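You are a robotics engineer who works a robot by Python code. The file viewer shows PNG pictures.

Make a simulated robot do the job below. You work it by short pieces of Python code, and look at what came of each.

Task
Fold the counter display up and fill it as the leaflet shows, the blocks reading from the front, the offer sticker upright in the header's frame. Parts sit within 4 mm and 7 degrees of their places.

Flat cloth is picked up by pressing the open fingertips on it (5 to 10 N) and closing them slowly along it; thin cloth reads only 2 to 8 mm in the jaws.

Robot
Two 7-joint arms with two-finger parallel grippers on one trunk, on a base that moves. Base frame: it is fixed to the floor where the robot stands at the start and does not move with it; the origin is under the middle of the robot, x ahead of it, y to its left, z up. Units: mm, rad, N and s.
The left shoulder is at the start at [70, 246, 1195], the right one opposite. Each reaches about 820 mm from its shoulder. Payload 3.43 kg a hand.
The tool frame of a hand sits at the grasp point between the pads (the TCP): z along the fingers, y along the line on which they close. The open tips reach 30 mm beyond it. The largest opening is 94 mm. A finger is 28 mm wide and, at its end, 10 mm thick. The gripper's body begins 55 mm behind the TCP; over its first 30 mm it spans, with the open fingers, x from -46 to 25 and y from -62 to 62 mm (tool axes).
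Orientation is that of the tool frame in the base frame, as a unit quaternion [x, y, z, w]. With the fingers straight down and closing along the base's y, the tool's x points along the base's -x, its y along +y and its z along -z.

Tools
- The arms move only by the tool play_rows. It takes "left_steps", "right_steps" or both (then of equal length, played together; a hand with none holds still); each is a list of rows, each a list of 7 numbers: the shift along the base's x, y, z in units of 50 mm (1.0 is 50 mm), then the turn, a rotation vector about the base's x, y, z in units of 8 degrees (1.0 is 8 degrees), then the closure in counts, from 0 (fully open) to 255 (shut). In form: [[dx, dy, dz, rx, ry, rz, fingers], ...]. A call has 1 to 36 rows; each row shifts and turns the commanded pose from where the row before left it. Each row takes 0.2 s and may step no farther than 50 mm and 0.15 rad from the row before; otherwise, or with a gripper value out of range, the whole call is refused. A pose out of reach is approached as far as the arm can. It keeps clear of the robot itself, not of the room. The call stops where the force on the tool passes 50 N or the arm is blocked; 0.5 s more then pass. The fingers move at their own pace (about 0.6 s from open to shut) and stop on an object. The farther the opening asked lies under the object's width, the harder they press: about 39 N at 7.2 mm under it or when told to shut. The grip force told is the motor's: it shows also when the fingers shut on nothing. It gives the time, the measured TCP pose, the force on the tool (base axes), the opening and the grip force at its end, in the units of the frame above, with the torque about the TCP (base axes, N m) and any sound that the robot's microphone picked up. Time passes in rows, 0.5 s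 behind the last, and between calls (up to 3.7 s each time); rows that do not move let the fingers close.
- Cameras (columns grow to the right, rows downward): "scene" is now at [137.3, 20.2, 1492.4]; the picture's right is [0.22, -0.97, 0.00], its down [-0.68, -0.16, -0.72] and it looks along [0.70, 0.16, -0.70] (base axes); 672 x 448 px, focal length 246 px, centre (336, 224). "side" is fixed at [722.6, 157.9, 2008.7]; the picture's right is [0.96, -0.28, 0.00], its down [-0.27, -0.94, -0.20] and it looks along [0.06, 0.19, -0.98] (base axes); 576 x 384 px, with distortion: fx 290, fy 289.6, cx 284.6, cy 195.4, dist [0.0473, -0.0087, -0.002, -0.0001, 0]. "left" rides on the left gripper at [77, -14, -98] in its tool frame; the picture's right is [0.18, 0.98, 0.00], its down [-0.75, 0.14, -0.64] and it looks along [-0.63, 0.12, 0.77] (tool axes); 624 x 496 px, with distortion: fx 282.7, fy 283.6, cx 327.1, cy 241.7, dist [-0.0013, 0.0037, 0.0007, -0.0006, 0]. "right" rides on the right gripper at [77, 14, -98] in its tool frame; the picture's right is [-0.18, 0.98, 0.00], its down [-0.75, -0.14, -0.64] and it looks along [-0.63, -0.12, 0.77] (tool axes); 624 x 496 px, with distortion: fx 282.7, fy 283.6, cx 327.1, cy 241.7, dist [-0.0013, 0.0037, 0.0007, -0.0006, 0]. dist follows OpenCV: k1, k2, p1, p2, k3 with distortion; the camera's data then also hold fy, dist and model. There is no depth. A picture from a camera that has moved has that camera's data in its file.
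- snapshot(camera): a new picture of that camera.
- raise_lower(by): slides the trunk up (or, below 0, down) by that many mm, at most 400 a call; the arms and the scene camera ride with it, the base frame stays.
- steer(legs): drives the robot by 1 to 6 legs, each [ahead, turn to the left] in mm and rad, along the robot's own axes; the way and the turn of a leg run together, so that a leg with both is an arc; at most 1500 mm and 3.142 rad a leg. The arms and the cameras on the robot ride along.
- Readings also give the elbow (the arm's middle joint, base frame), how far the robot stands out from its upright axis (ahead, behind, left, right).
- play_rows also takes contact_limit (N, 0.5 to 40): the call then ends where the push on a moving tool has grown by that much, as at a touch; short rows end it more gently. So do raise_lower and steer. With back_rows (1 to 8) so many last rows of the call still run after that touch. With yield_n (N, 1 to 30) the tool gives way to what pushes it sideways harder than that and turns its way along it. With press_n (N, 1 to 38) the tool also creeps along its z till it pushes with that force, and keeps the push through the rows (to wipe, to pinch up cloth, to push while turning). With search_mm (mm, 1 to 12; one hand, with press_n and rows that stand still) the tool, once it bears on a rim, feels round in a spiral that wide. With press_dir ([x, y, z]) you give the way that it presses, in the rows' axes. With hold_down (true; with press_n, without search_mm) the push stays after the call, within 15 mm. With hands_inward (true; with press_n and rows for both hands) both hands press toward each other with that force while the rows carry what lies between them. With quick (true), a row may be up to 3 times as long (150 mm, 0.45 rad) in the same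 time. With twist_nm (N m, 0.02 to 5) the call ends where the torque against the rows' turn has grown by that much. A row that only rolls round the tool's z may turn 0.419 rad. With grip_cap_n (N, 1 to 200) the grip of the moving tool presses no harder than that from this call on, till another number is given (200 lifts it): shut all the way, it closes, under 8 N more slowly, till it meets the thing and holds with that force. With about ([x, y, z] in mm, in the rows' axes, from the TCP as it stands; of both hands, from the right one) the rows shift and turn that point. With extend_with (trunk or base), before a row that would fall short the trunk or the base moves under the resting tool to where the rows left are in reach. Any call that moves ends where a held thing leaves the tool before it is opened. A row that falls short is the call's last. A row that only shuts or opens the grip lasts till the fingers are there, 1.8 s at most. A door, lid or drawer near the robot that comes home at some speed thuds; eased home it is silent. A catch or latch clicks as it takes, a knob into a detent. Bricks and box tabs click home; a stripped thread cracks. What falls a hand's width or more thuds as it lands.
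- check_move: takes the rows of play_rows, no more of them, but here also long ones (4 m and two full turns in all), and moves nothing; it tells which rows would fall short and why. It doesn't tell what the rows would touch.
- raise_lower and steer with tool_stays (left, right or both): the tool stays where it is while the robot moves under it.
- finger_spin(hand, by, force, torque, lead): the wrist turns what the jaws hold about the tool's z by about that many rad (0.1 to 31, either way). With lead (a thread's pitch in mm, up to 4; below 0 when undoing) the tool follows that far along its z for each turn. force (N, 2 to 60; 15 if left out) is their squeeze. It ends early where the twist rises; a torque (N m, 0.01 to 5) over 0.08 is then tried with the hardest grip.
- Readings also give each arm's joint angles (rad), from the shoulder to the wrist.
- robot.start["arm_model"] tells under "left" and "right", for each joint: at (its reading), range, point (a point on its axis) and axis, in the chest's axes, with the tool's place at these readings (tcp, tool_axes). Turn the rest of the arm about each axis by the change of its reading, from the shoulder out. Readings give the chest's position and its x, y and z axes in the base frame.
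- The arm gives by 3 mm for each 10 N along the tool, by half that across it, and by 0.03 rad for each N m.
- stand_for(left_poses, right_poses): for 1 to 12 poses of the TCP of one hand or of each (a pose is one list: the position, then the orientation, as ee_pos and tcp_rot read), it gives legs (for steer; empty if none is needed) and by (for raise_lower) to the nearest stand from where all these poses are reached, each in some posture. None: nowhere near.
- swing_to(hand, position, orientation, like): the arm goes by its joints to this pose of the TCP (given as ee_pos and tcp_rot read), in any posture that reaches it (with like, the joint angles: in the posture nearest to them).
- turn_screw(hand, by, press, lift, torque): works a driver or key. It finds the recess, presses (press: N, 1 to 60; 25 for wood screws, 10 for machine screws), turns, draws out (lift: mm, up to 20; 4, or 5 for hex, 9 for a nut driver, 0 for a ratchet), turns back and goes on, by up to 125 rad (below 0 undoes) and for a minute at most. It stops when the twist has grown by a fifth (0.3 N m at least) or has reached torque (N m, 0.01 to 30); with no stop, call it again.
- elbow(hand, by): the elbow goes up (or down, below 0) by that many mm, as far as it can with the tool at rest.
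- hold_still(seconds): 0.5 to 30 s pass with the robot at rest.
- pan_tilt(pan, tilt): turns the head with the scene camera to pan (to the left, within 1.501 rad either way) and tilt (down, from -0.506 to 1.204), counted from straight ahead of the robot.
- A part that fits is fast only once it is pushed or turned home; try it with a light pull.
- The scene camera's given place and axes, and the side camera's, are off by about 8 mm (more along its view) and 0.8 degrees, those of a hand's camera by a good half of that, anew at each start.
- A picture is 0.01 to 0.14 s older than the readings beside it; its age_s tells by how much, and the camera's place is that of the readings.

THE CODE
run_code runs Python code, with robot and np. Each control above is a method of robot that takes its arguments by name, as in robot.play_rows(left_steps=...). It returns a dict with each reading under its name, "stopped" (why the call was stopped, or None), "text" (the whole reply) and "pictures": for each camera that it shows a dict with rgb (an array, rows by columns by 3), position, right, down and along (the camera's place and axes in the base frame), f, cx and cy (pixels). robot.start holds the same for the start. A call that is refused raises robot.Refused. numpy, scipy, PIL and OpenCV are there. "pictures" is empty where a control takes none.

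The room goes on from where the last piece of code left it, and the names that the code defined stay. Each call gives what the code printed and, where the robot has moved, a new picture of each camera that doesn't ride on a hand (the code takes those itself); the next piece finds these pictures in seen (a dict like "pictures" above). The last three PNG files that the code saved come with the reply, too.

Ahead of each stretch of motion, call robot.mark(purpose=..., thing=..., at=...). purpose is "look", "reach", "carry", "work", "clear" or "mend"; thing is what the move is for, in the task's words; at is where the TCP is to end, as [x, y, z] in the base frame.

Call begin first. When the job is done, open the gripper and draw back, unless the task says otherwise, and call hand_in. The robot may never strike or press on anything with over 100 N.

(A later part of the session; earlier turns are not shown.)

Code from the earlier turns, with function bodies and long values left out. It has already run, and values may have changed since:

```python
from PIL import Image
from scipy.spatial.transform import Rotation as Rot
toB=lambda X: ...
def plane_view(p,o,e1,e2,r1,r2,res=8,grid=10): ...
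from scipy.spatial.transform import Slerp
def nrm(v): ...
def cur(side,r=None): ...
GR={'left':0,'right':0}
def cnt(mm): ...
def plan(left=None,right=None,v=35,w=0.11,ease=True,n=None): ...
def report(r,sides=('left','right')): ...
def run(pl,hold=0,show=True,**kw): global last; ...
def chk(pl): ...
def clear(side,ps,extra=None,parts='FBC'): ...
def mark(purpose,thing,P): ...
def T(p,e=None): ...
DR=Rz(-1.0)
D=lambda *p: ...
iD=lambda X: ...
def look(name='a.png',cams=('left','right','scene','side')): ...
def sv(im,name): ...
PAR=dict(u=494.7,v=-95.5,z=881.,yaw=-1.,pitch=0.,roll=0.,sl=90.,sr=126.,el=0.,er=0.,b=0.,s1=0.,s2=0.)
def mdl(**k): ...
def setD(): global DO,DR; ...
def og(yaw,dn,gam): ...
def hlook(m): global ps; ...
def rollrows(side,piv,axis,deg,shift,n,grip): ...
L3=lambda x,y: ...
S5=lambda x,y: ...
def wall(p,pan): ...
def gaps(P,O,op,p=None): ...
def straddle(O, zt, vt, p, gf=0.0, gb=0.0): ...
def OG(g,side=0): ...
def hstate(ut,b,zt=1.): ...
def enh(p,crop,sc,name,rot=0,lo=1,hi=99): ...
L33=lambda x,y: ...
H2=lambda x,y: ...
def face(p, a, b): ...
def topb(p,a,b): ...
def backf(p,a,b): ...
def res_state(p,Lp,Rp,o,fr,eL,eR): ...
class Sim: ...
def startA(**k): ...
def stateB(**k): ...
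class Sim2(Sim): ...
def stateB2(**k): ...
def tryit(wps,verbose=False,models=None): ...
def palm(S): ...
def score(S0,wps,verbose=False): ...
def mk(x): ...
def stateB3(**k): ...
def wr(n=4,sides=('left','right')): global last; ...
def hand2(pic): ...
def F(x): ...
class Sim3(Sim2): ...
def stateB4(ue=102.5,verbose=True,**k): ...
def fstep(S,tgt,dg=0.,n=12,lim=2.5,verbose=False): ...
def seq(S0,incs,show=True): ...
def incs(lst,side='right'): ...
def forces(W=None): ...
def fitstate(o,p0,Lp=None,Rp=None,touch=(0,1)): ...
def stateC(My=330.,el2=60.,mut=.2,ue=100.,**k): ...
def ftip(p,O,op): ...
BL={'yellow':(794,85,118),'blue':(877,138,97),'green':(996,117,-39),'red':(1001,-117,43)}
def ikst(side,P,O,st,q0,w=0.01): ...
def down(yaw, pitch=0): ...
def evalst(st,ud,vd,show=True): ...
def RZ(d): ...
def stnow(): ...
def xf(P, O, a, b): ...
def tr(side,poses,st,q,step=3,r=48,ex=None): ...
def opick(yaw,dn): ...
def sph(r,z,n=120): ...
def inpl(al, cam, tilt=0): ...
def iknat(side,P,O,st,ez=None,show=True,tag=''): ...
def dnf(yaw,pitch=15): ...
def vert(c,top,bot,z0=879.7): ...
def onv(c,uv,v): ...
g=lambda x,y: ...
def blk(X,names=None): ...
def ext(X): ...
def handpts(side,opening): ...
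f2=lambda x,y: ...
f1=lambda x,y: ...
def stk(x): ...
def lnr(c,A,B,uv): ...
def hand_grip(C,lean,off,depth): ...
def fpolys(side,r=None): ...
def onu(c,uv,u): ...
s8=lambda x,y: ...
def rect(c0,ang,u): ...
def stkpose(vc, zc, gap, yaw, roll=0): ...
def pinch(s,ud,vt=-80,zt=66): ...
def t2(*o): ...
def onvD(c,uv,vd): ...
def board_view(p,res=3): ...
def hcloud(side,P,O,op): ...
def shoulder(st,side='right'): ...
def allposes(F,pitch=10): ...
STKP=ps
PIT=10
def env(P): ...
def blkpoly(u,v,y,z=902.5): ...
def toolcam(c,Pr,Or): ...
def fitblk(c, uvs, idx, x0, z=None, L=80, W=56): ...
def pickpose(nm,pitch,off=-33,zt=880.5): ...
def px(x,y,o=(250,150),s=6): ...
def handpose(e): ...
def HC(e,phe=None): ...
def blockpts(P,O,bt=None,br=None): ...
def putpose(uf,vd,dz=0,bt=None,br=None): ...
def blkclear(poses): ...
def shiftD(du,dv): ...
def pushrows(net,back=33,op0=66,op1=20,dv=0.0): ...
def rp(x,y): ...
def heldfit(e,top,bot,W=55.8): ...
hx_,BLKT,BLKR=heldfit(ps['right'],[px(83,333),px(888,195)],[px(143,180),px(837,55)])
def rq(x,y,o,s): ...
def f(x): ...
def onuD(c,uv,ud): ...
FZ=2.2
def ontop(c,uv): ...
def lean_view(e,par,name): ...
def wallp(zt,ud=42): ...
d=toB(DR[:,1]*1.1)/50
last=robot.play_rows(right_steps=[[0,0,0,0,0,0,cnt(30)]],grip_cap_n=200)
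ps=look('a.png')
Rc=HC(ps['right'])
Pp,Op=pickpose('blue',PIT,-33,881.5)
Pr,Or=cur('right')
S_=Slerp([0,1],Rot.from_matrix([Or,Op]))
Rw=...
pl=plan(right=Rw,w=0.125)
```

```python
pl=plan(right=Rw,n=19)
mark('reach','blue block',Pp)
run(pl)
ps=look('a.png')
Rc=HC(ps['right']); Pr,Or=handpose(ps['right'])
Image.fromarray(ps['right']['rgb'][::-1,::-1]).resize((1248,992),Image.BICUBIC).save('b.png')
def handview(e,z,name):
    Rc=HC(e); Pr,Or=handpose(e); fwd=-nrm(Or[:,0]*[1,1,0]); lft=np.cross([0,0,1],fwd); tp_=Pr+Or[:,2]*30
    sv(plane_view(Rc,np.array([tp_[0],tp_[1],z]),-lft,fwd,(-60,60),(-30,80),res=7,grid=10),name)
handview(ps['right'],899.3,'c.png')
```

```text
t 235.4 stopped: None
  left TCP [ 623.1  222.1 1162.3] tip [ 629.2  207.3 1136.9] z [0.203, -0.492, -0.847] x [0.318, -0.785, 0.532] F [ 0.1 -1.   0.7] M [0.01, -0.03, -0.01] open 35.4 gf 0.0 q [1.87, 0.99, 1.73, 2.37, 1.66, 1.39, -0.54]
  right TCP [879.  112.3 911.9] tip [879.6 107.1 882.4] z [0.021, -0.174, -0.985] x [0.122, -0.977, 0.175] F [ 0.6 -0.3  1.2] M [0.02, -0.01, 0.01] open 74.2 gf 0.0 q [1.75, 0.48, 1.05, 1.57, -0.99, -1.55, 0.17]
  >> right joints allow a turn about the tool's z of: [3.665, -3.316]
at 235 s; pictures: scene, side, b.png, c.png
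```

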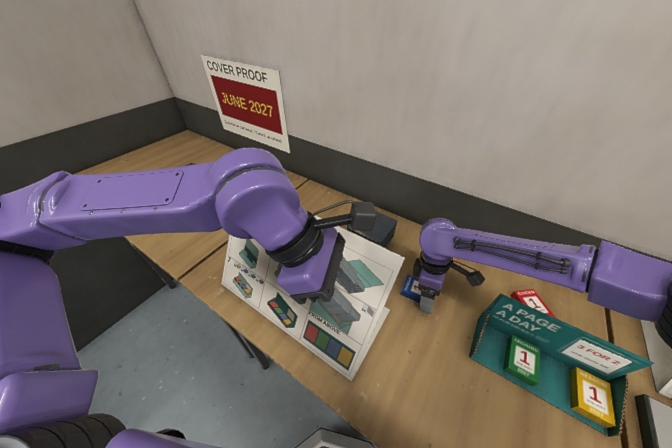

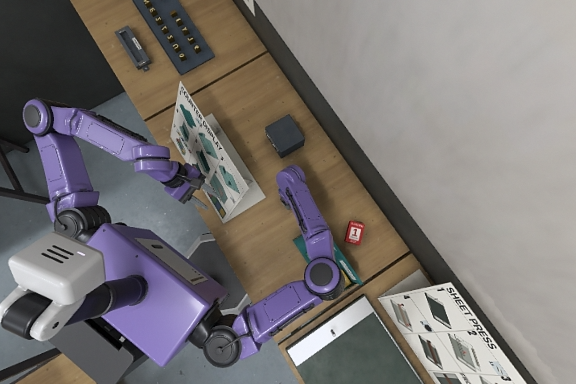

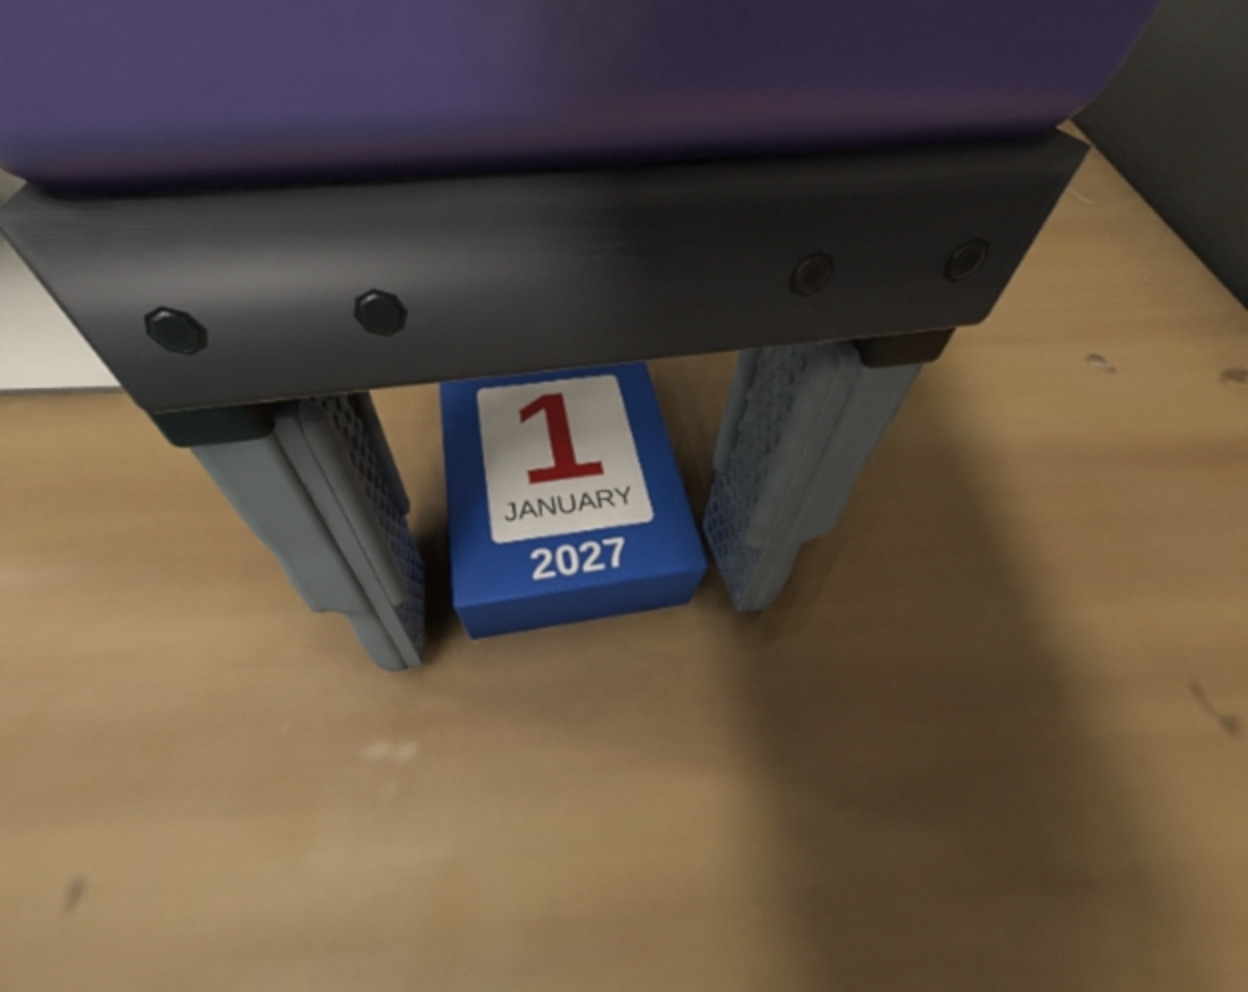

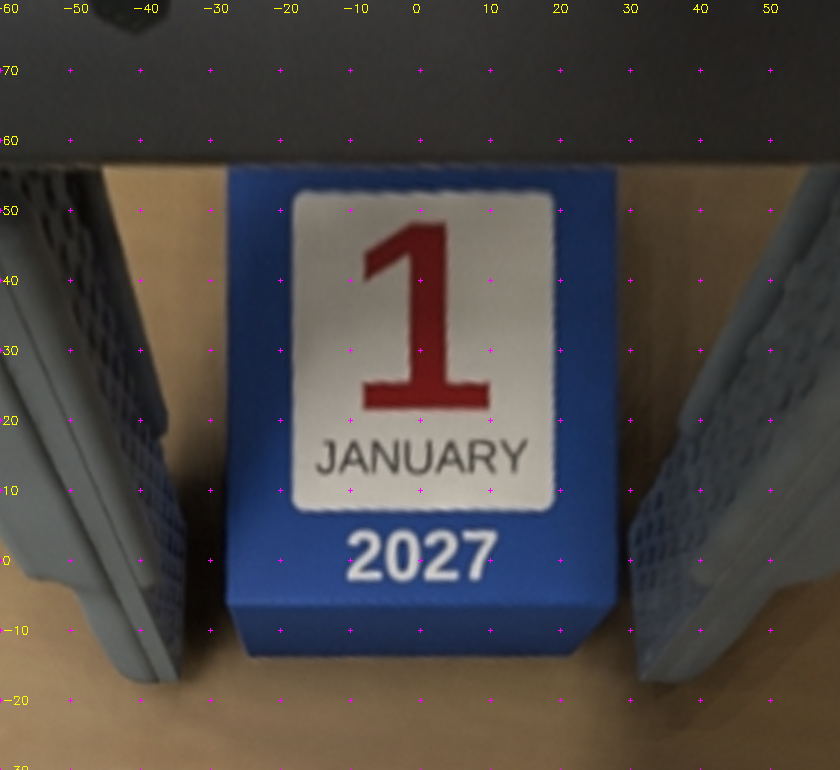

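```python
mark('reach','blue block',Pp)
last=robot.play_rows(right_steps=[[0,0,0,0,0,0,255]]); GR['right']=255.0; report(last,('right',))
ps=look('a.png'); BG=ps
handview(ps['right'],899.3,'c.png')
Pr,Or=cur('right')
def setheld(foot,bot):
    global BLKT,BLKR
    Pr,Or=cur('right'); fwd=-nrm(Or[:,0]*[1,1,0]); lft=np.cross([0,0,1],fwd)
    BLKT=Or.T@(Or[:,2]*30+foot*fwd+np.array([0,0,bot])); BLKR=Or.T@np.column_stack([fwd,lft,[0,0,1]])
setheld(-6.2,-5.6)
BL.pop('blue')
Pv,Ov=putpose(-17,-31,32)
S_=Slerp([0,1],Rot.from_matrix([Or,Ov]))
Rw=[(Pr+np.array([-6,-2,38]),S_(0.02).as_matrix(),255),(np.array([815,65,982.]),S_(0.25).as_matrix(),255),(np.array([778,-45,984.]),S_(0.68).as_matrix(),255),(Pv+np.array([-3,25,20]),S_(0.98).as_matrix(),255),(Pv,Ov,255)]
pl=plan(right=Rw,w=0.125)
for w in pl['right']: print(w[0].round(0),round(np.degrees(np.arctan2(-w[1][1,0],-w[1][0,0]))),round(float(min(ext(blockpts(w[0],w[1]))['display']))))
chk(pl); clear('right',pl['right'],ext); blkclear(pl['right'])
q=tr('right',pl['right'],stnow(),np.array(last['right_joint angles']),r=45,step=6)
```

```text
t 236.4 stopped: None
  right TCP [878.8 112.  911.8] tip [879.4 106.9 882.2] z [0.021, -0.171, -0.985] x [0.122, -0.978, 0.172] F [0.7 0.2 1. ] M [-0.03, -0.01, 0.0] open 54.8 gf 38.7 q [1.75, 0.48, 1.04, 1.57, -0.99, -1.55, 0.17]
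  >> left_mean force: [0.22, -0.03, 0.25]
  >> right_mean force: [0.07, 0.13, 0.53]
  >> right joints allow a turn about the tool's z of: [3.665, -3.316]
[879. 112. 912.] 97 113
[878. 112. 927.] 97 113
[870. 109. 954.] 94 111
[849.  96. 970.] 87 97
[830.  81. 978.] 80 82
[815.  65. 982.] 73 66
[805.  49. 983.] 66 51
[797.  32. 983.] 60 39
[789.  14. 984.] 53 34
[783.  -5. 984.] 46 30
[779. -25. 984.] 39 21
[778. -47. 984.] 32 20
[779. -68. 983.] 25 23
[780. -90. 980.] 18 30
[ 782. -113.  976.] 11 37
[ 784. -143.  968.] 4 38
[ 787. -164.  955.] 2 37
[ 788. -173.  947.] 2 33
17 rows: every row is in reach
right clearance {('F', 'table'): (0.8, 0), ('C', 'display'): (52.7, 0), ('B', 'board'): (50.3, 4), ('F', 'display'): (36.4, 17), ('B', 'display'): (48.2, 17), ('F', 'blocks'): (25.8, 17)}
block clearance {'display': (20.3, 11), 'blocks': (9.3, 17)}
   0 [1.76, 0.49, 1.04, 1.57, -0.99, -1.55, 0.17] e0 m0.89 d483 elbow [ 791. -151. 1235.] wrist [ 875.  144. 1099.]
   6 [2.08, 0.72, 0.92, 2.0, -0.81, -1.57, 0.77] e0 m0.52 d390 elbow [ 764. -227. 1298.] wrist [ 818.   79. 1170.]
   12 [2.38, 1.21, 0.61, 2.26, -0.85, -1.65, 1.33] e0 m0.25 d321 elbow [ 693. -354. 1269.] wrist [ 808.  -55. 1170.]
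   17 [2.4, 1.81, 0.6, 2.24, -0.98, -2.06, 1.57] e0 m0.27 d327 elbow [ 592. -417. 1145.] wrist [ 821. -172. 1134.]
   links {'board': (58, 4)} max dq 0.19
at 236 s; pictures: scene, side, c.png
```

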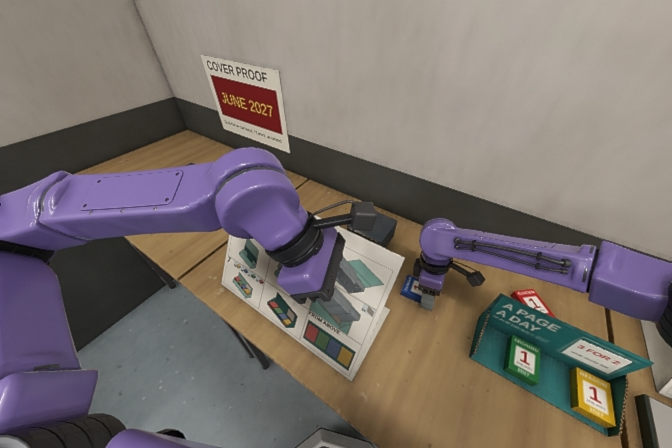

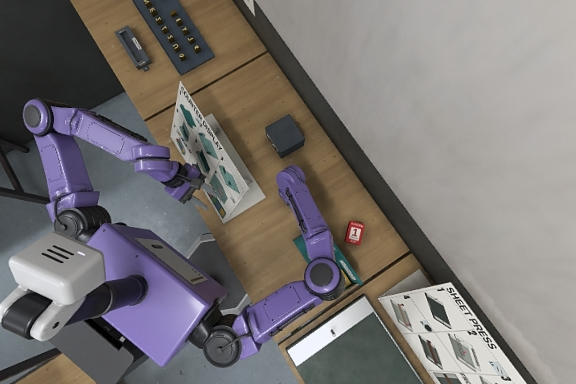

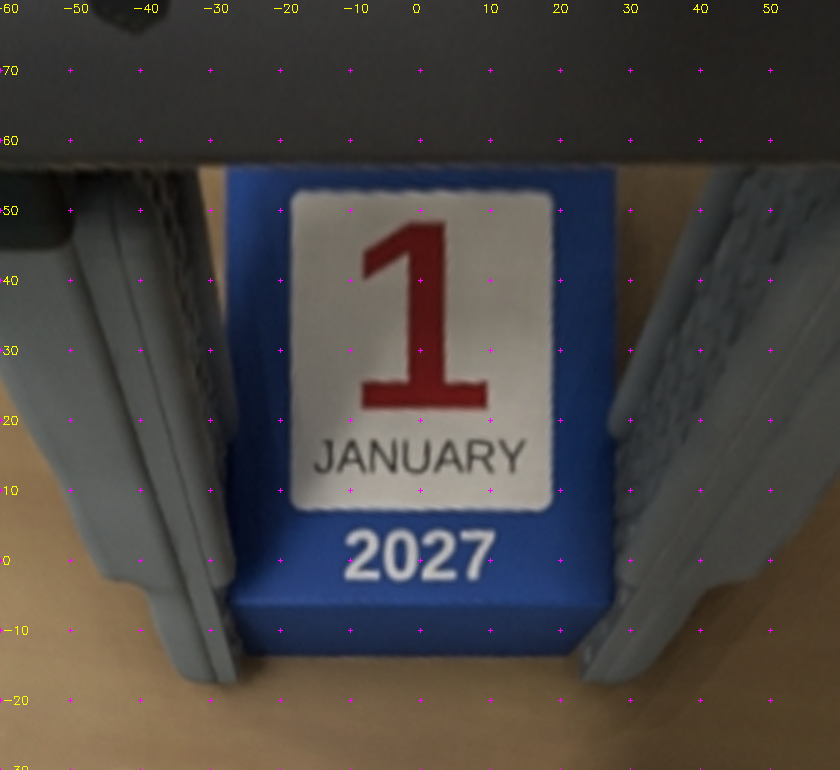

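```python
pl=plan(right=Rw,n=18)
mark('carry','blue block',putpose(-16,-30.5)[0])
run(pl)
ps=look('a.png'); BH=ps
Rc=HC(ps['right']); Pr,Or=handpose(ps['right'])
sv(plane_view(Rc,D(0,0,FZ),-DR[:,1],DR[:,0],(-150,150),(-40,120),res=5,grid=10),'c.png')
print('foot',iD(Pr+Or@BLKT),'cam',iD(Rc['position']))
```

```text
t 240.8 stopped: None
  left TCP [ 623.4  222.1 1162.4] tip [ 629.5  207.3 1137. ] z [0.203, -0.492, -0.847] x [0.318, -0.785, 0.532] F [ 1.3  0.3 -0.8] M [0.01, 0.01, 0.03] open 35.4 gf 0.0 q [1.87, 0.98, 1.74, 2.36, 1.67, 1.4, -0.55]
  right TCP [ 790.2 -172.2  948. ] tip [ 785.  -172.3  918.5] z [-0.175, -0.003, -0.985] x [-0.984, -0.029, 0.175] F [ 0.1 -0.1 -1.5] M [-0.03, 0.02, -0.02] open 54.8 gf 39.2 q [2.52, 1.84, 0.52, 2.24, -0.95, -2.13, 1.62]
  >> right joints allow a turn about the tool's z of: [1.396, -5.061]
foot [-14.8 -30.5  35.4] cam [-59.6 -19.7 172.1]
at 241 s; pictures: scene, side, c.png
```

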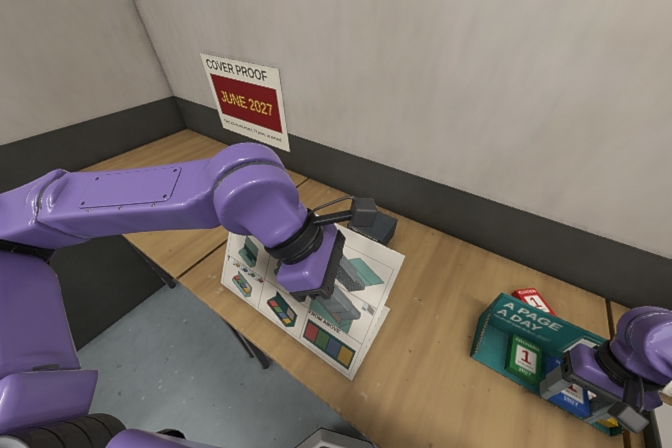

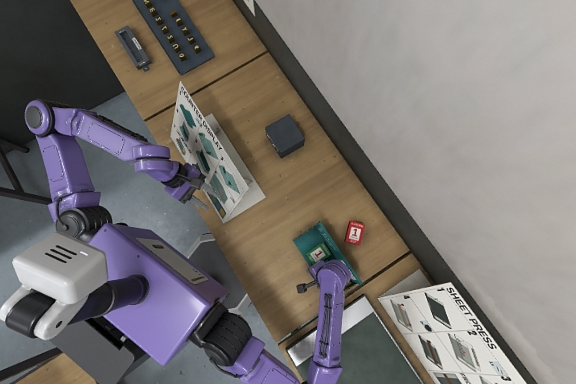

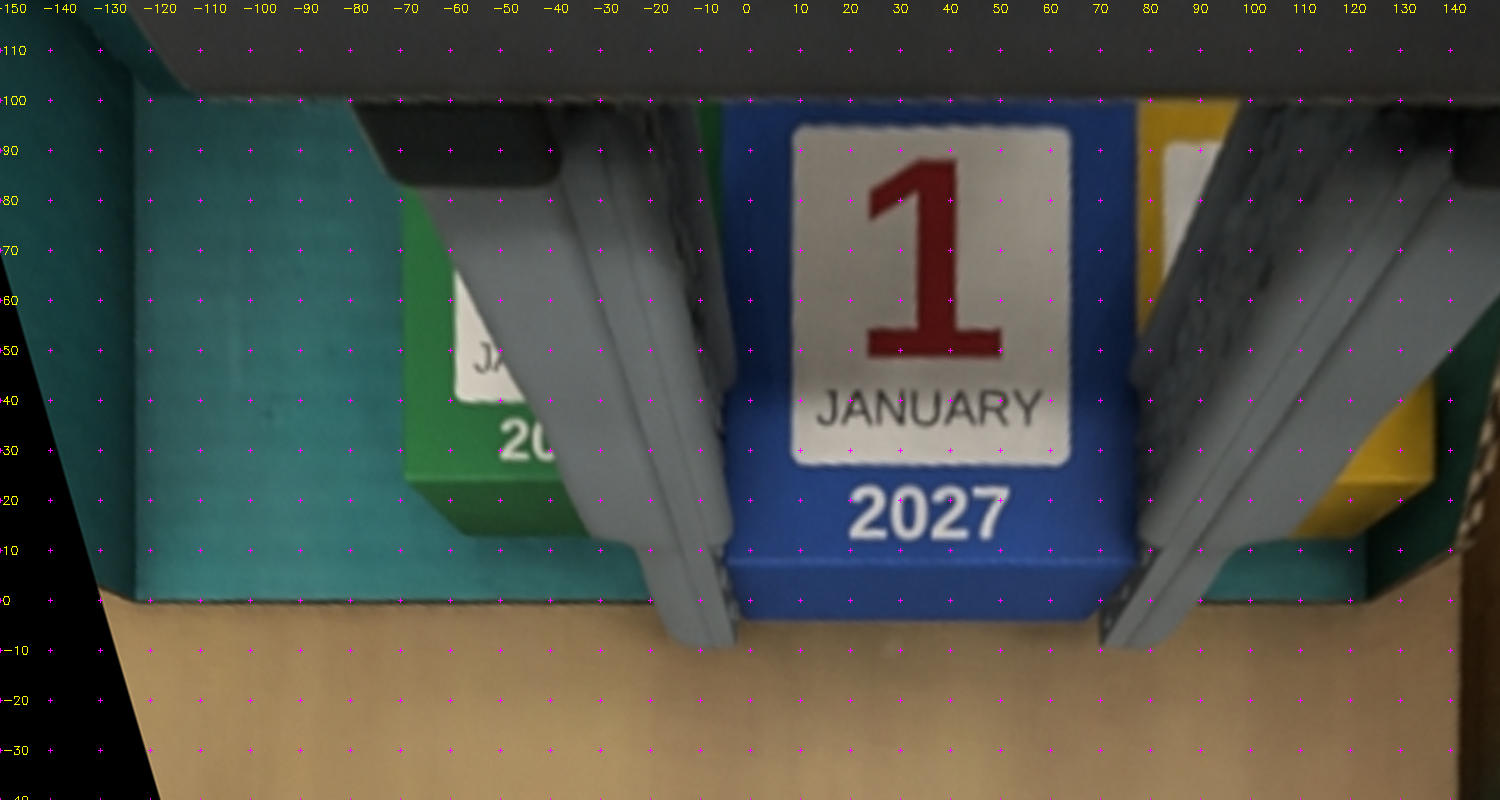

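```python
shiftD(0,-0.15); FZ=2.3
Pt,Ot=putpose(-16.5,-30.7,0.6)
Pr,Or=cur('right'); print(np.degrees(Rot.from_matrix(Ot@Or.T).as_rotvec()))
pl=plan(right=[(Pr+(Pt-Pr)*np.array([1,1,0.3]),Ot,255),(Pt,Ot,255)],n=7)
mark('carry','blue block',Pt)
run(pl,hold=1)
ps=look('a.png')
Rc=HC(ps['right']); Pr,Or=handpose(ps['right'])
sv(plane_view(Rc,D(0,0,FZ),-DR[:,1],DR[:,0],(-150,150),(-40,120),res=5,grid=10),'c.png')
print('foot',iD(Pr+Or@BLKT),'tip',iD(Pr+Or[:,2]*30),'cam',iD(Rc['position']))
```

```text
[-0.1 -0.2  0. ]
t 242.6 stopped: None
  left TCP [ 623.5  222.  1162.3] tip [ 629.6  207.3 1136.9] z [0.203, -0.492, -0.847] x [0.318, -0.785, 0.532] F [-0.  -0.1  0.3] M [0.05, -0.01, 0.03] open 35.4 gf 0.1 q [1.87, 0.98, 1.74, 2.36, 1.67, 1.4, -0.55]
  right TCP [ 787.  -172.9  914.9] tip [ 781.8 -173.   885.4] z [-0.175, -0.003, -0.985] x [-0.984, -0.029, 0.175] F [-0.1 -0.1  0.7] M [-0.02, -0.03, 0.05] open 54.8 gf 39.4 q [2.52, 1.86, 0.42, 2.22, -1.08, -2.03, 1.54]
  >> right joints allow a turn about the tool's z of: [1.396, -4.887]
foot [-18.  -30.9   2.3] tip [-11.8 -31.    7.9] cam [-62.8 -20.1 139. ]
at 243 s; pictures: scene, side, c.png
```

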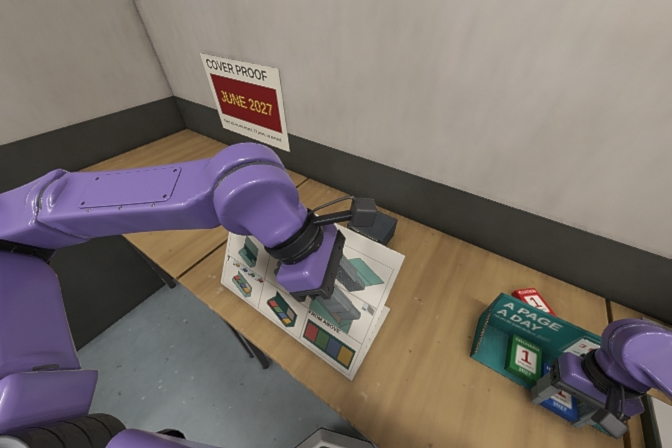

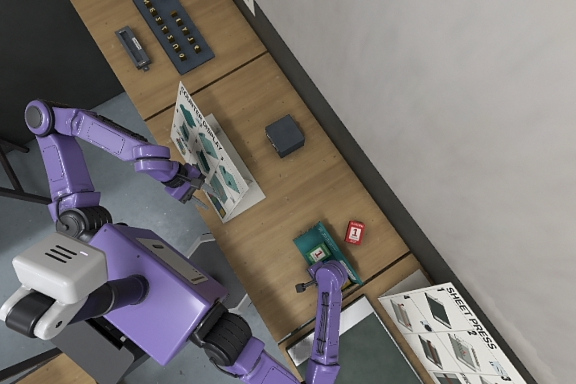

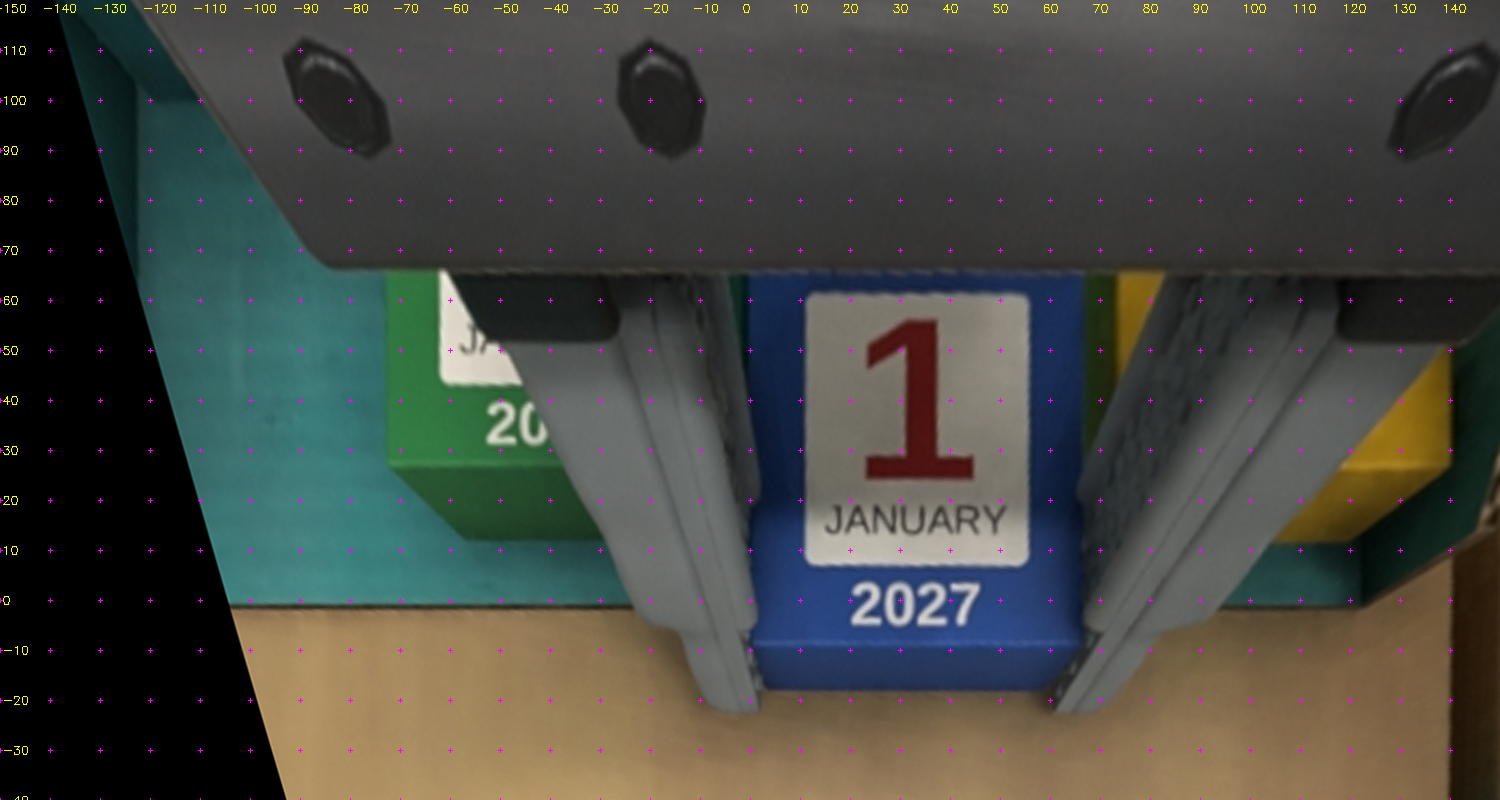

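```python
def pushrows(net,up_=5,back=33,op0=66,op1=20):
    rows=[[0,0,0,0,0,0,cnt(op0)]]
    def row(du,g,dz=0): 
        d=toB(DR@np.array([du,0,dz]))/50; rows.append([d[0],d[1],d[2],0,0,0,g])
    for f in np.array([8,14,9,2])/33: row(-back*f,cnt(op0),up_*f)
    row(0,cnt(op1))
    tot=back+net
    for f in np.array([5,9,9,9,8,5,3])/48: row(tot*f,cnt(op1))
    return rows
rows=pushrows(4.9)
mark('work','blue block',Pr+DR[:,0]*4.9+np.array([0,0,5]))
last=robot.play_rows(right_steps=rows); GR['right']=cnt(20); report(last,('right',))
ps=look('a.png'); BF=ps
Rc=HC(ps['right']); Pr,Or=handpose(ps['right'])
sv(plane_view(Rc,D(0,0,FZ),-DR[:,1],DR[:,0],(-150,150),(-40,120),res=5,grid=10),'c.png')
print('tip',iD(Pr+Or[:,2]*30), 'cam',iD(Rc['position']))
```

```text
t 246.6 stopped: None
  right TCP [ 792.5 -172.2  920.8] tip [ 787.3 -172.3  891.3] z [-0.175, -0.005, -0.985] x [-0.984, -0.029, 0.175] F [ 0.4 -0.1  1.6] M [0.01, 0.01, 0.03] open 20.8 gf 0.0 q [2.54, 1.84, 0.42, 2.2, -1.06, -2.03, 1.54]
  >> right joints allow a turn about the tool's z of: [1.396, -4.887]
tip [ -6.3 -30.4  13.8] cam [-57.3 -19.3 144.9]
at 247 s; pictures: scene, side, c.png
```

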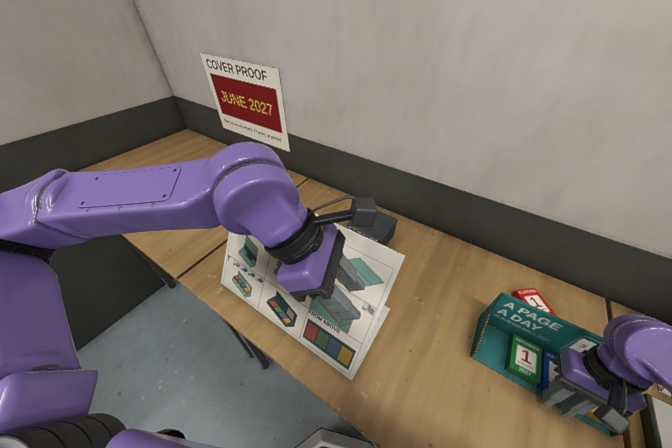

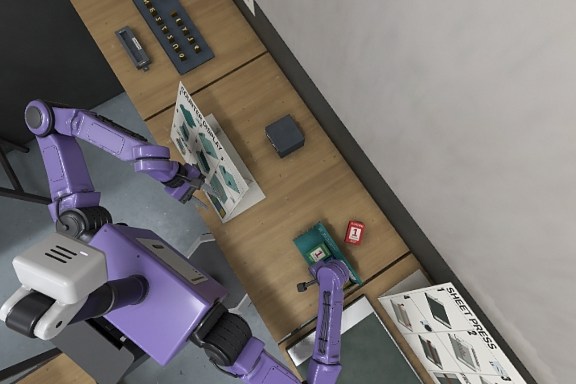

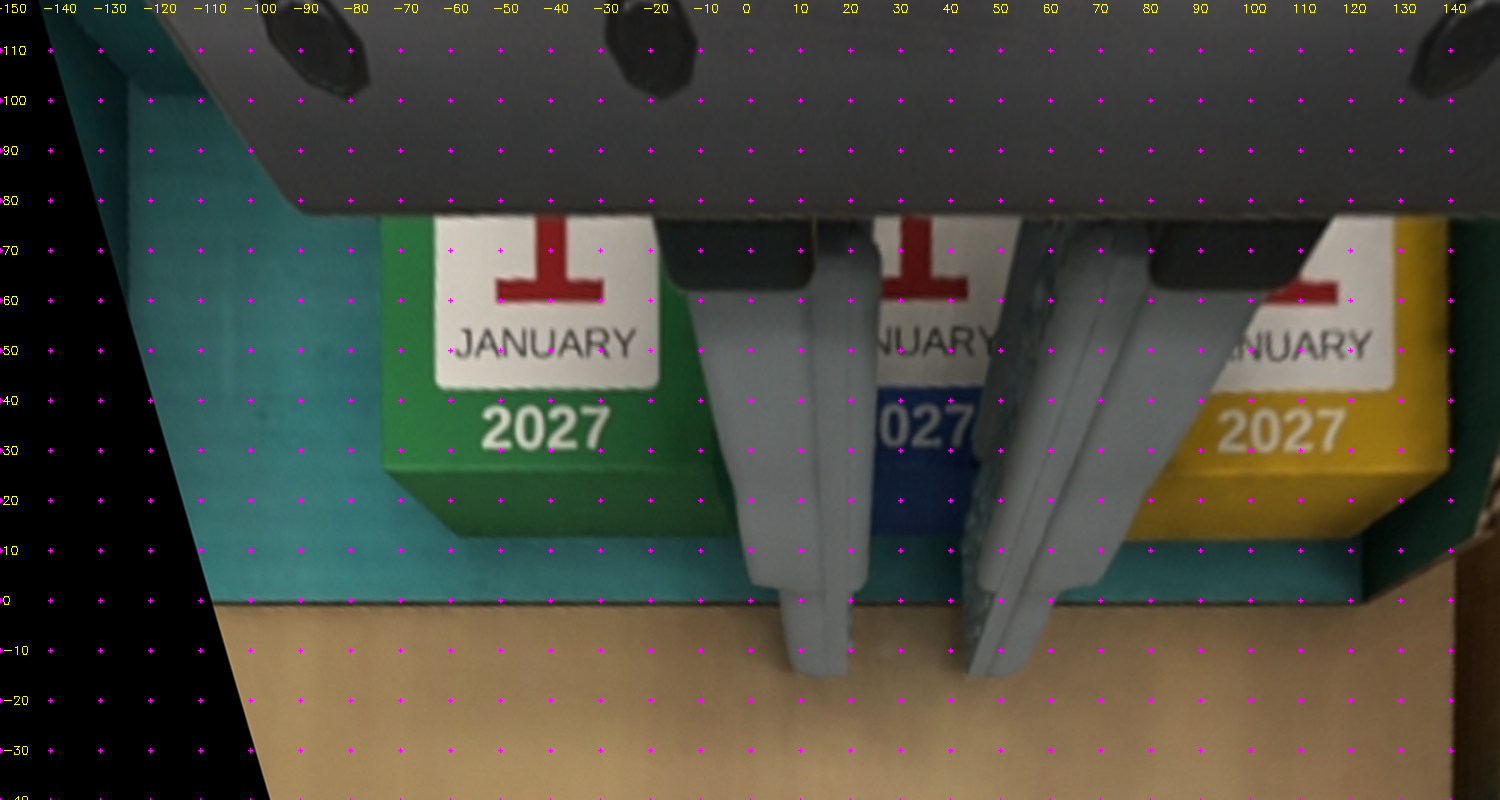

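```python
c_=D(53.2,-30.6,0); BL['blue']=(c_[0],c_[1],PAR['yaw'])
def rs(x,y): return (170+280-1-(x/3-.33), 20+300-1-(y/3-.33))
print(fitblk(T(STKP['right']),[rs(700,543),rs(545,535),rs(638,475),rs(777,477)],[0,1,2,3],BL['red'],L=80,W=55.8))
BL['red']=(1001,-115.5,43)
Pp,Op=pickpose('red',PIT,-33,881.5)
Pr,Or=cur('right')
S_=Slerp([0,1],Rot.from_matrix([Or,Op]))
Rw=[(Pr+np.array([-8,0,30]),Or,cnt(20)),(np.array([812,-165,1035.]),S_(0.15).as_matrix(),cnt(20)),(np.array([895,-149,1070.]),S_(0.55).as_matrix(),cnt(30)),(np.array([968,-136,1030.]),S_(0.95).as_matrix(),cnt(64)),(Pp+np.array([0,0,45]),Op,cnt(78)),(Pp,Op,cnt(76))]
pl=plan(right=Rw,n=19)
for w in pl['right']: print(w[0].round(0),round(np.degrees(np.arctan2(-w[1][1,0],-w[1][0,0]))),round(94*(1-w[2]/255)),round(float(min(ext(hcloud('right',w[0],w[1],94*(1-w[2]/255)+12))['display']))))
chk(pl); clear('right',pl['right'][1:],ext)
q=tr('right',pl['right'],stnow(),np.array(last['right_joint angles']),r=45,step=4,ex=ext)
```

```text
(array([1004. , -109.2,   42. ,  899.3]), np.float64(0.96))
[ 793. -172.  921.] 2 20 10
[ 788. -172.  931.] 2 20 21
[ 785. -172.  952.] 2 20 41
[ 787. -171.  976.] 2 20 59
[ 794. -170. 1000.] 4 20 70
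[ 804. -167. 1023.] 6 20 76
[ 819. -163. 1042.] 9 21 63
[ 840. -159. 1055.] 14 24 47
[ 863. -155. 1064.] 18 26 39
[ 885. -151. 1069.] 22 29 41
[ 906. -147. 1069.] 27 35 41
[ 926. -143. 1063.] 31 42 37
[ 945. -140. 1053.] 36 50 30
[ 963. -137. 1037.] 40 60 24
[ 973. -135. 1015.] 42 68 26
[ 978. -135.  990.] 43 72 28
[ 981. -134.  966.] 43 77 29
[ 981. -134.  941.] 43 77 29
[ 981. -134.  922.] 43 76 29
[ 981. -134.  913.] 43 76 24
19 rows: every row is in reach
right clearance {('F', 'table'): (2.4, 18), ('F', 'blocks'): (8.0, 0), ('F', 'display'): (20.7, 0), ('B', 'display'): (35.9, 16), ('C', 'display'): (24.0, 18), ('B', 'blocks'): (52.1, 18)}
   0 [2.54, 1.84, 0.41, 2.21, -1.06, -2.02, 1.54] e0 m0.31 d337 elbow [ 594. -413. 1128.] wrist [ 826. -171. 1108.]
   4 [2.5, 1.78, 0.68, 2.25, -0.73, -2.27, 1.7] e0 m0.27 d326 elbow [ 603. -415. 1150.] wrist [ 827. -167. 1187.]
   8 [2.48, 1.41, 0.75, 1.97, -0.56, -2.17, 1.35] e0 m0.49 d396 elbow [ 661. -386. 1237.] wrist [ 894. -145. 1251.]
   12 [2.22, 1.13, 0.87, 1.63, -0.63, -2.0, 0.81] e0 m0.75 d473 elbow [ 713. -333. 1268.] wrist [ 972. -121. 1240.]
   16 [1.95, 1.02, 0.92, 1.46, -0.8, -1.74, 0.51] e0 m1.02 d506 elbow [ 743. -302. 1243.] wrist [1005. -112. 1153.]
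   19 [1.83, 0.99, 0.91, 1.42, -0.88, -1.6, 0.44] e0 m1.10 d513 elbow [ 751. -293. 1225.] wrist [1005. -112. 1100.]
   links {} max dq 0.14
at 247 s; pictures: scene, side
```

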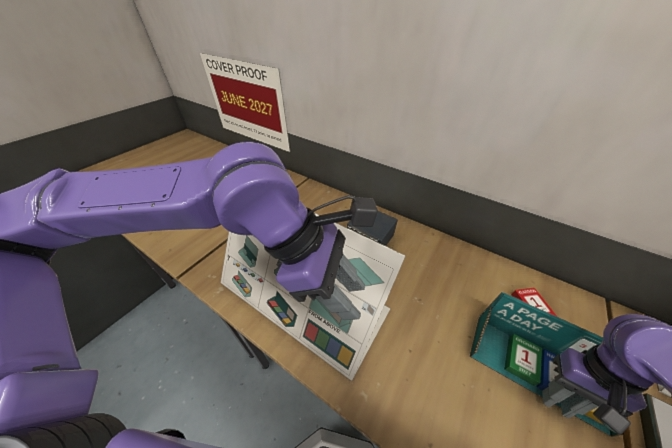

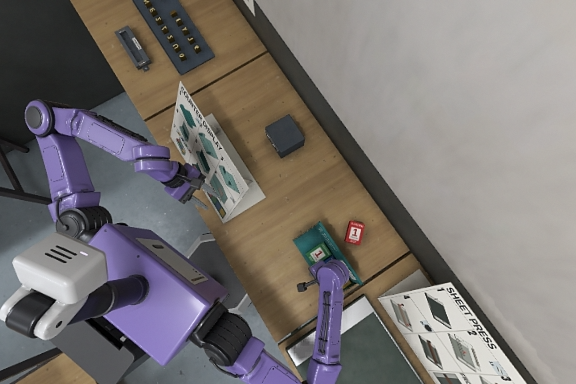

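```python
BL['red']=(1001.7,-114.6,42.8)
Pp,Op=pickpose('red',PIT,-33,881.5)
Rw[-2]=(Pp+np.array([0,0,45]),Op,cnt(78)); Rw[-1]=(Pp,Op,cnt(76))
pl=plan(right=Rw,n=19)
mark('reach','red block',Pp)
run(pl)
ps=look('a.png')
Image.fromarray(ps['right']['rgb'][::-1,::-1]).resize((1248,992),Image.BICUBIC).save('b.png')
handview(ps['right'],899.3,'c.png')
```

```text
t 250.8 stopped: None
  left TCP [ 623.5  222.  1162.4] tip [ 629.6  207.2 1137. ] z [0.203, -0.492, -0.847] x [0.318, -0.785, 0.532] F [ 0.2 -0.8 -0.2] M [-0.02, 0.01, 0.02] open 35.4 gf 0.1 q [1.87, 0.98, 1.74, 2.36, 1.67, 1.4, -0.55]
  right TCP [ 980.1 -132.7  911.8] tip [ 976.2 -136.2  882.2] z [-0.128, -0.115, -0.985] x [-0.725, -0.667, 0.172] F [ 0.4 -0.3  0.5] M [-0.02, -0.0, 0.0] open 76.5 gf 0.1 q [1.88, 0.97, 0.85, 1.42, -0.85, -1.57, 0.44]
  >> right joints allow a turn about the tool's z of: [3.665, -3.491]
at 251 s; pictures: scene, side, b.png, c.png
```

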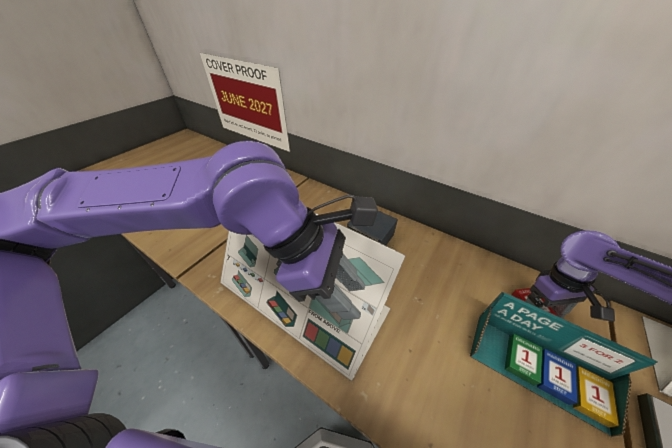

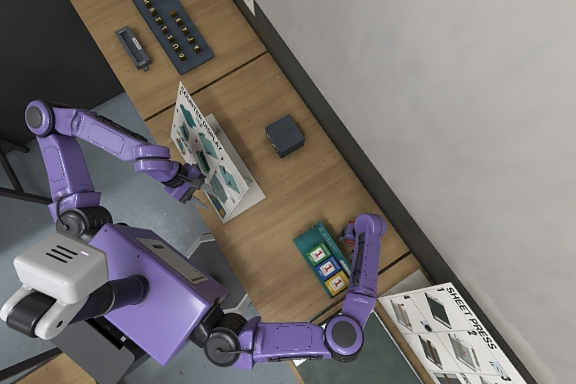

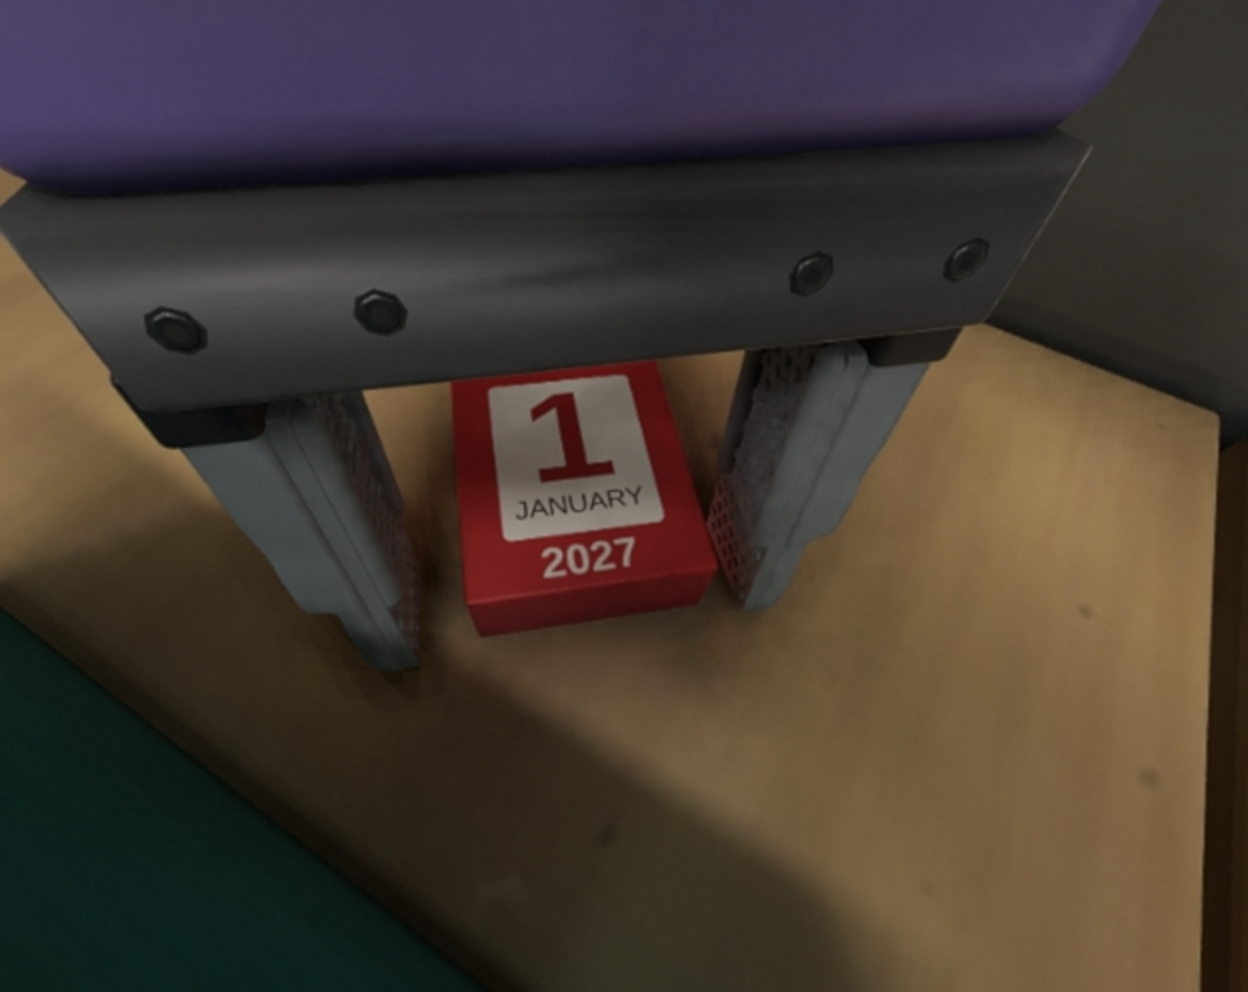

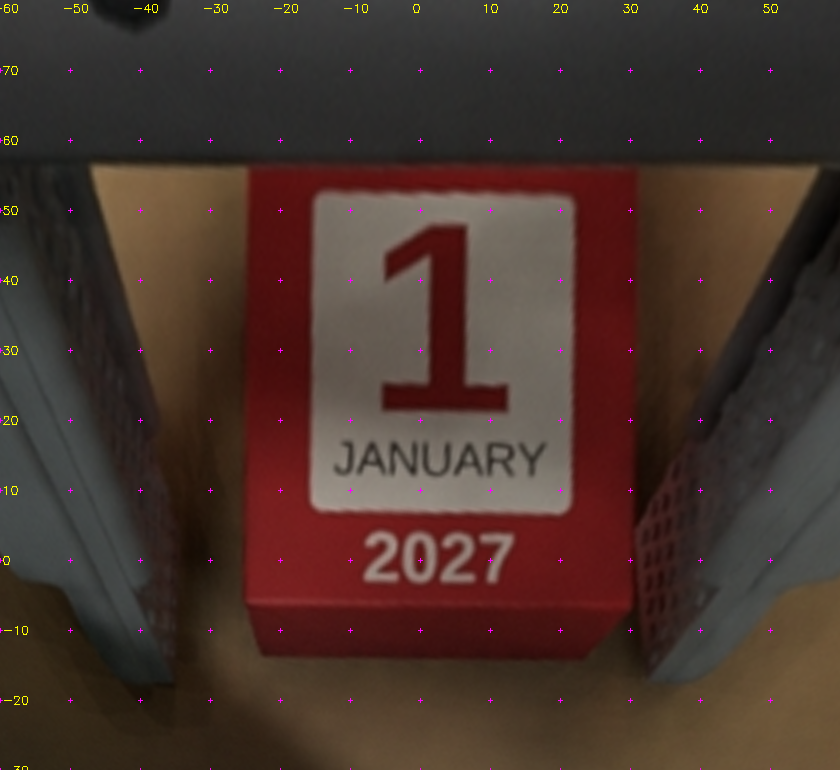

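```python
Pr,Or=cur('right'); fwd=-nrm(Or[:,0]*[1,1,0]); lft=np.cross([0,0,1],fwd)
d=toB(-lft*2.7)/50
mark('reach','red block',Pr-lft*2.7)
last=robot.play_rows(right_steps=[[d[0],d[1],d[2],0,0,0,cnt(68)],[0,0,0,0,0,0,255],[0,0,0,0,0,0,255]]); GR['right']=255.0; report(last,('right',))
ps=look('a.png'); RG=ps
handview(ps['right'],899.3,'c.png')
Pr,Or=cur('right')
setheld(-6.4,-5.6)
BL.pop('red')
Pv,Ov=putpose(-29,89.8,53)
S_=Slerp([0,1],Rot.from_matrix([Or,Ov]))
Rw=[(Pr+np.array([0,0,60]),Or,255),(np.array([965,-126,1040.]),S_(0.1).as_matrix(),255),(np.array([895,-98,1070.]),S_(0.45).as_matrix(),255),(np.array([805,-64,1058.]),S_(0.85).as_matrix(),255),(Pv+np.array([2,0,42]),Ov,255),(Pv,Ov,255)]
pl=plan(right=Rw,n=18)
for w in pl['right']: print(w[0].round(0),round(np.degrees(np.arctan2(-w[1][1,0],-w[1][0,0]))),round(float(min(ext(blockpts(w[0],w[1]))['display']))),round(float(min(ext(hcloud('right',w[0],w[1],56))['display']))))
chk(pl); clear('right',pl['right'],ext); blkclear(pl['right'])
q=tr('right',pl['right'],stnow(),np.array(last['right_joint angles']),r=45,step=6)
```

```text
t 251.6 stopped: None
  right TCP [ 982.4 -135.3  911.4] tip [ 978.6 -138.8  881.8] z [-0.126, -0.116, -0.985] x [-0.725, -0.667, 0.171] F [-0.  -0.1  0.9] M [0.01, -0.01, 0.02] open 55.2 gf 39.5 q [1.87, 0.97, 0.85, 1.41, -0.85, -1.57, 0.42]
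  >> left_mean force: [0.24, 0.09, 0.02]
  >> right_mean force: [0.03, 0.07, 0.72]
  >> right joints allow a turn about the tool's z of: [3.665, -3.491]
[ 982. -135.  911.] 43 55 23
[ 982. -135.  923.] 43 55 33
[ 982. -135.  944.] 43 55 38
[ 982. -135.  970.] 43 55 41
[ 980. -134.  995.] 42 53 39
[ 974. -131. 1019.] 41 47 35
[ 964. -125. 1041.] 38 39 32
[ 945. -117. 1056.] 34 32 34
[ 923. -109. 1065.] 30 34 39
[ 900. -100. 1070.] 25 38 42
[ 876.  -91. 1069.] 21 38 41
[ 853.  -82. 1067.] 17 36 44
[ 829.  -73. 1064.] 12 33 58
[ 806.  -64. 1058.] 8 30 77
[ 788.  -57. 1043.] 4 34 92
[ 777.  -53. 1021.] 2 44 78
[773. -52. 996.] 2 32 56
[773. -52. 977.] 2 15 38
[772. -52. 968.] 2 7 30
18 rows: every row is in reach
right clearance {('F', 'table'): (0.4, 0), ('F', 'display'): (37.6, 18), ('B', 'display'): (37.7, 1), ('C', 'display'): (23.0, 0), ('F', 'blocks'): (44.7, 18)}
block clearance {'display': (7.2, 18), 'blocks': (30.0, 18)}
   0 [1.87, 0.97, 0.85, 1.41, -0.85, -1.57, 0.42] e0 m1.09 d514 elbow [ 753. -290. 1230.] wrist [1006. -113. 1099.]
   6 [2.2, 1.03, 0.82, 1.54, -0.62, -1.91, 0.69] e0 m0.77 d490 elbow [ 728. -310. 1277.] wrist [ 989. -105. 1229.]
   12 [2.52, 1.16, 0.68, 2.07, -0.54, -1.87, 1.48] e0 m0.44 d372 elbow [ 687. -351. 1288.] wrist [ 861.  -66. 1251.]
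   18 [2.35, 1.19, 0.6, 2.27, -0.88, -1.53, 1.68] e0 m0.24 d320 elbow [ 698. -350. 1265.] wrist [ 805.  -51. 1155.]
   links {} max dq 0.14
at 252 s; pictures: scene, side, c.png
```

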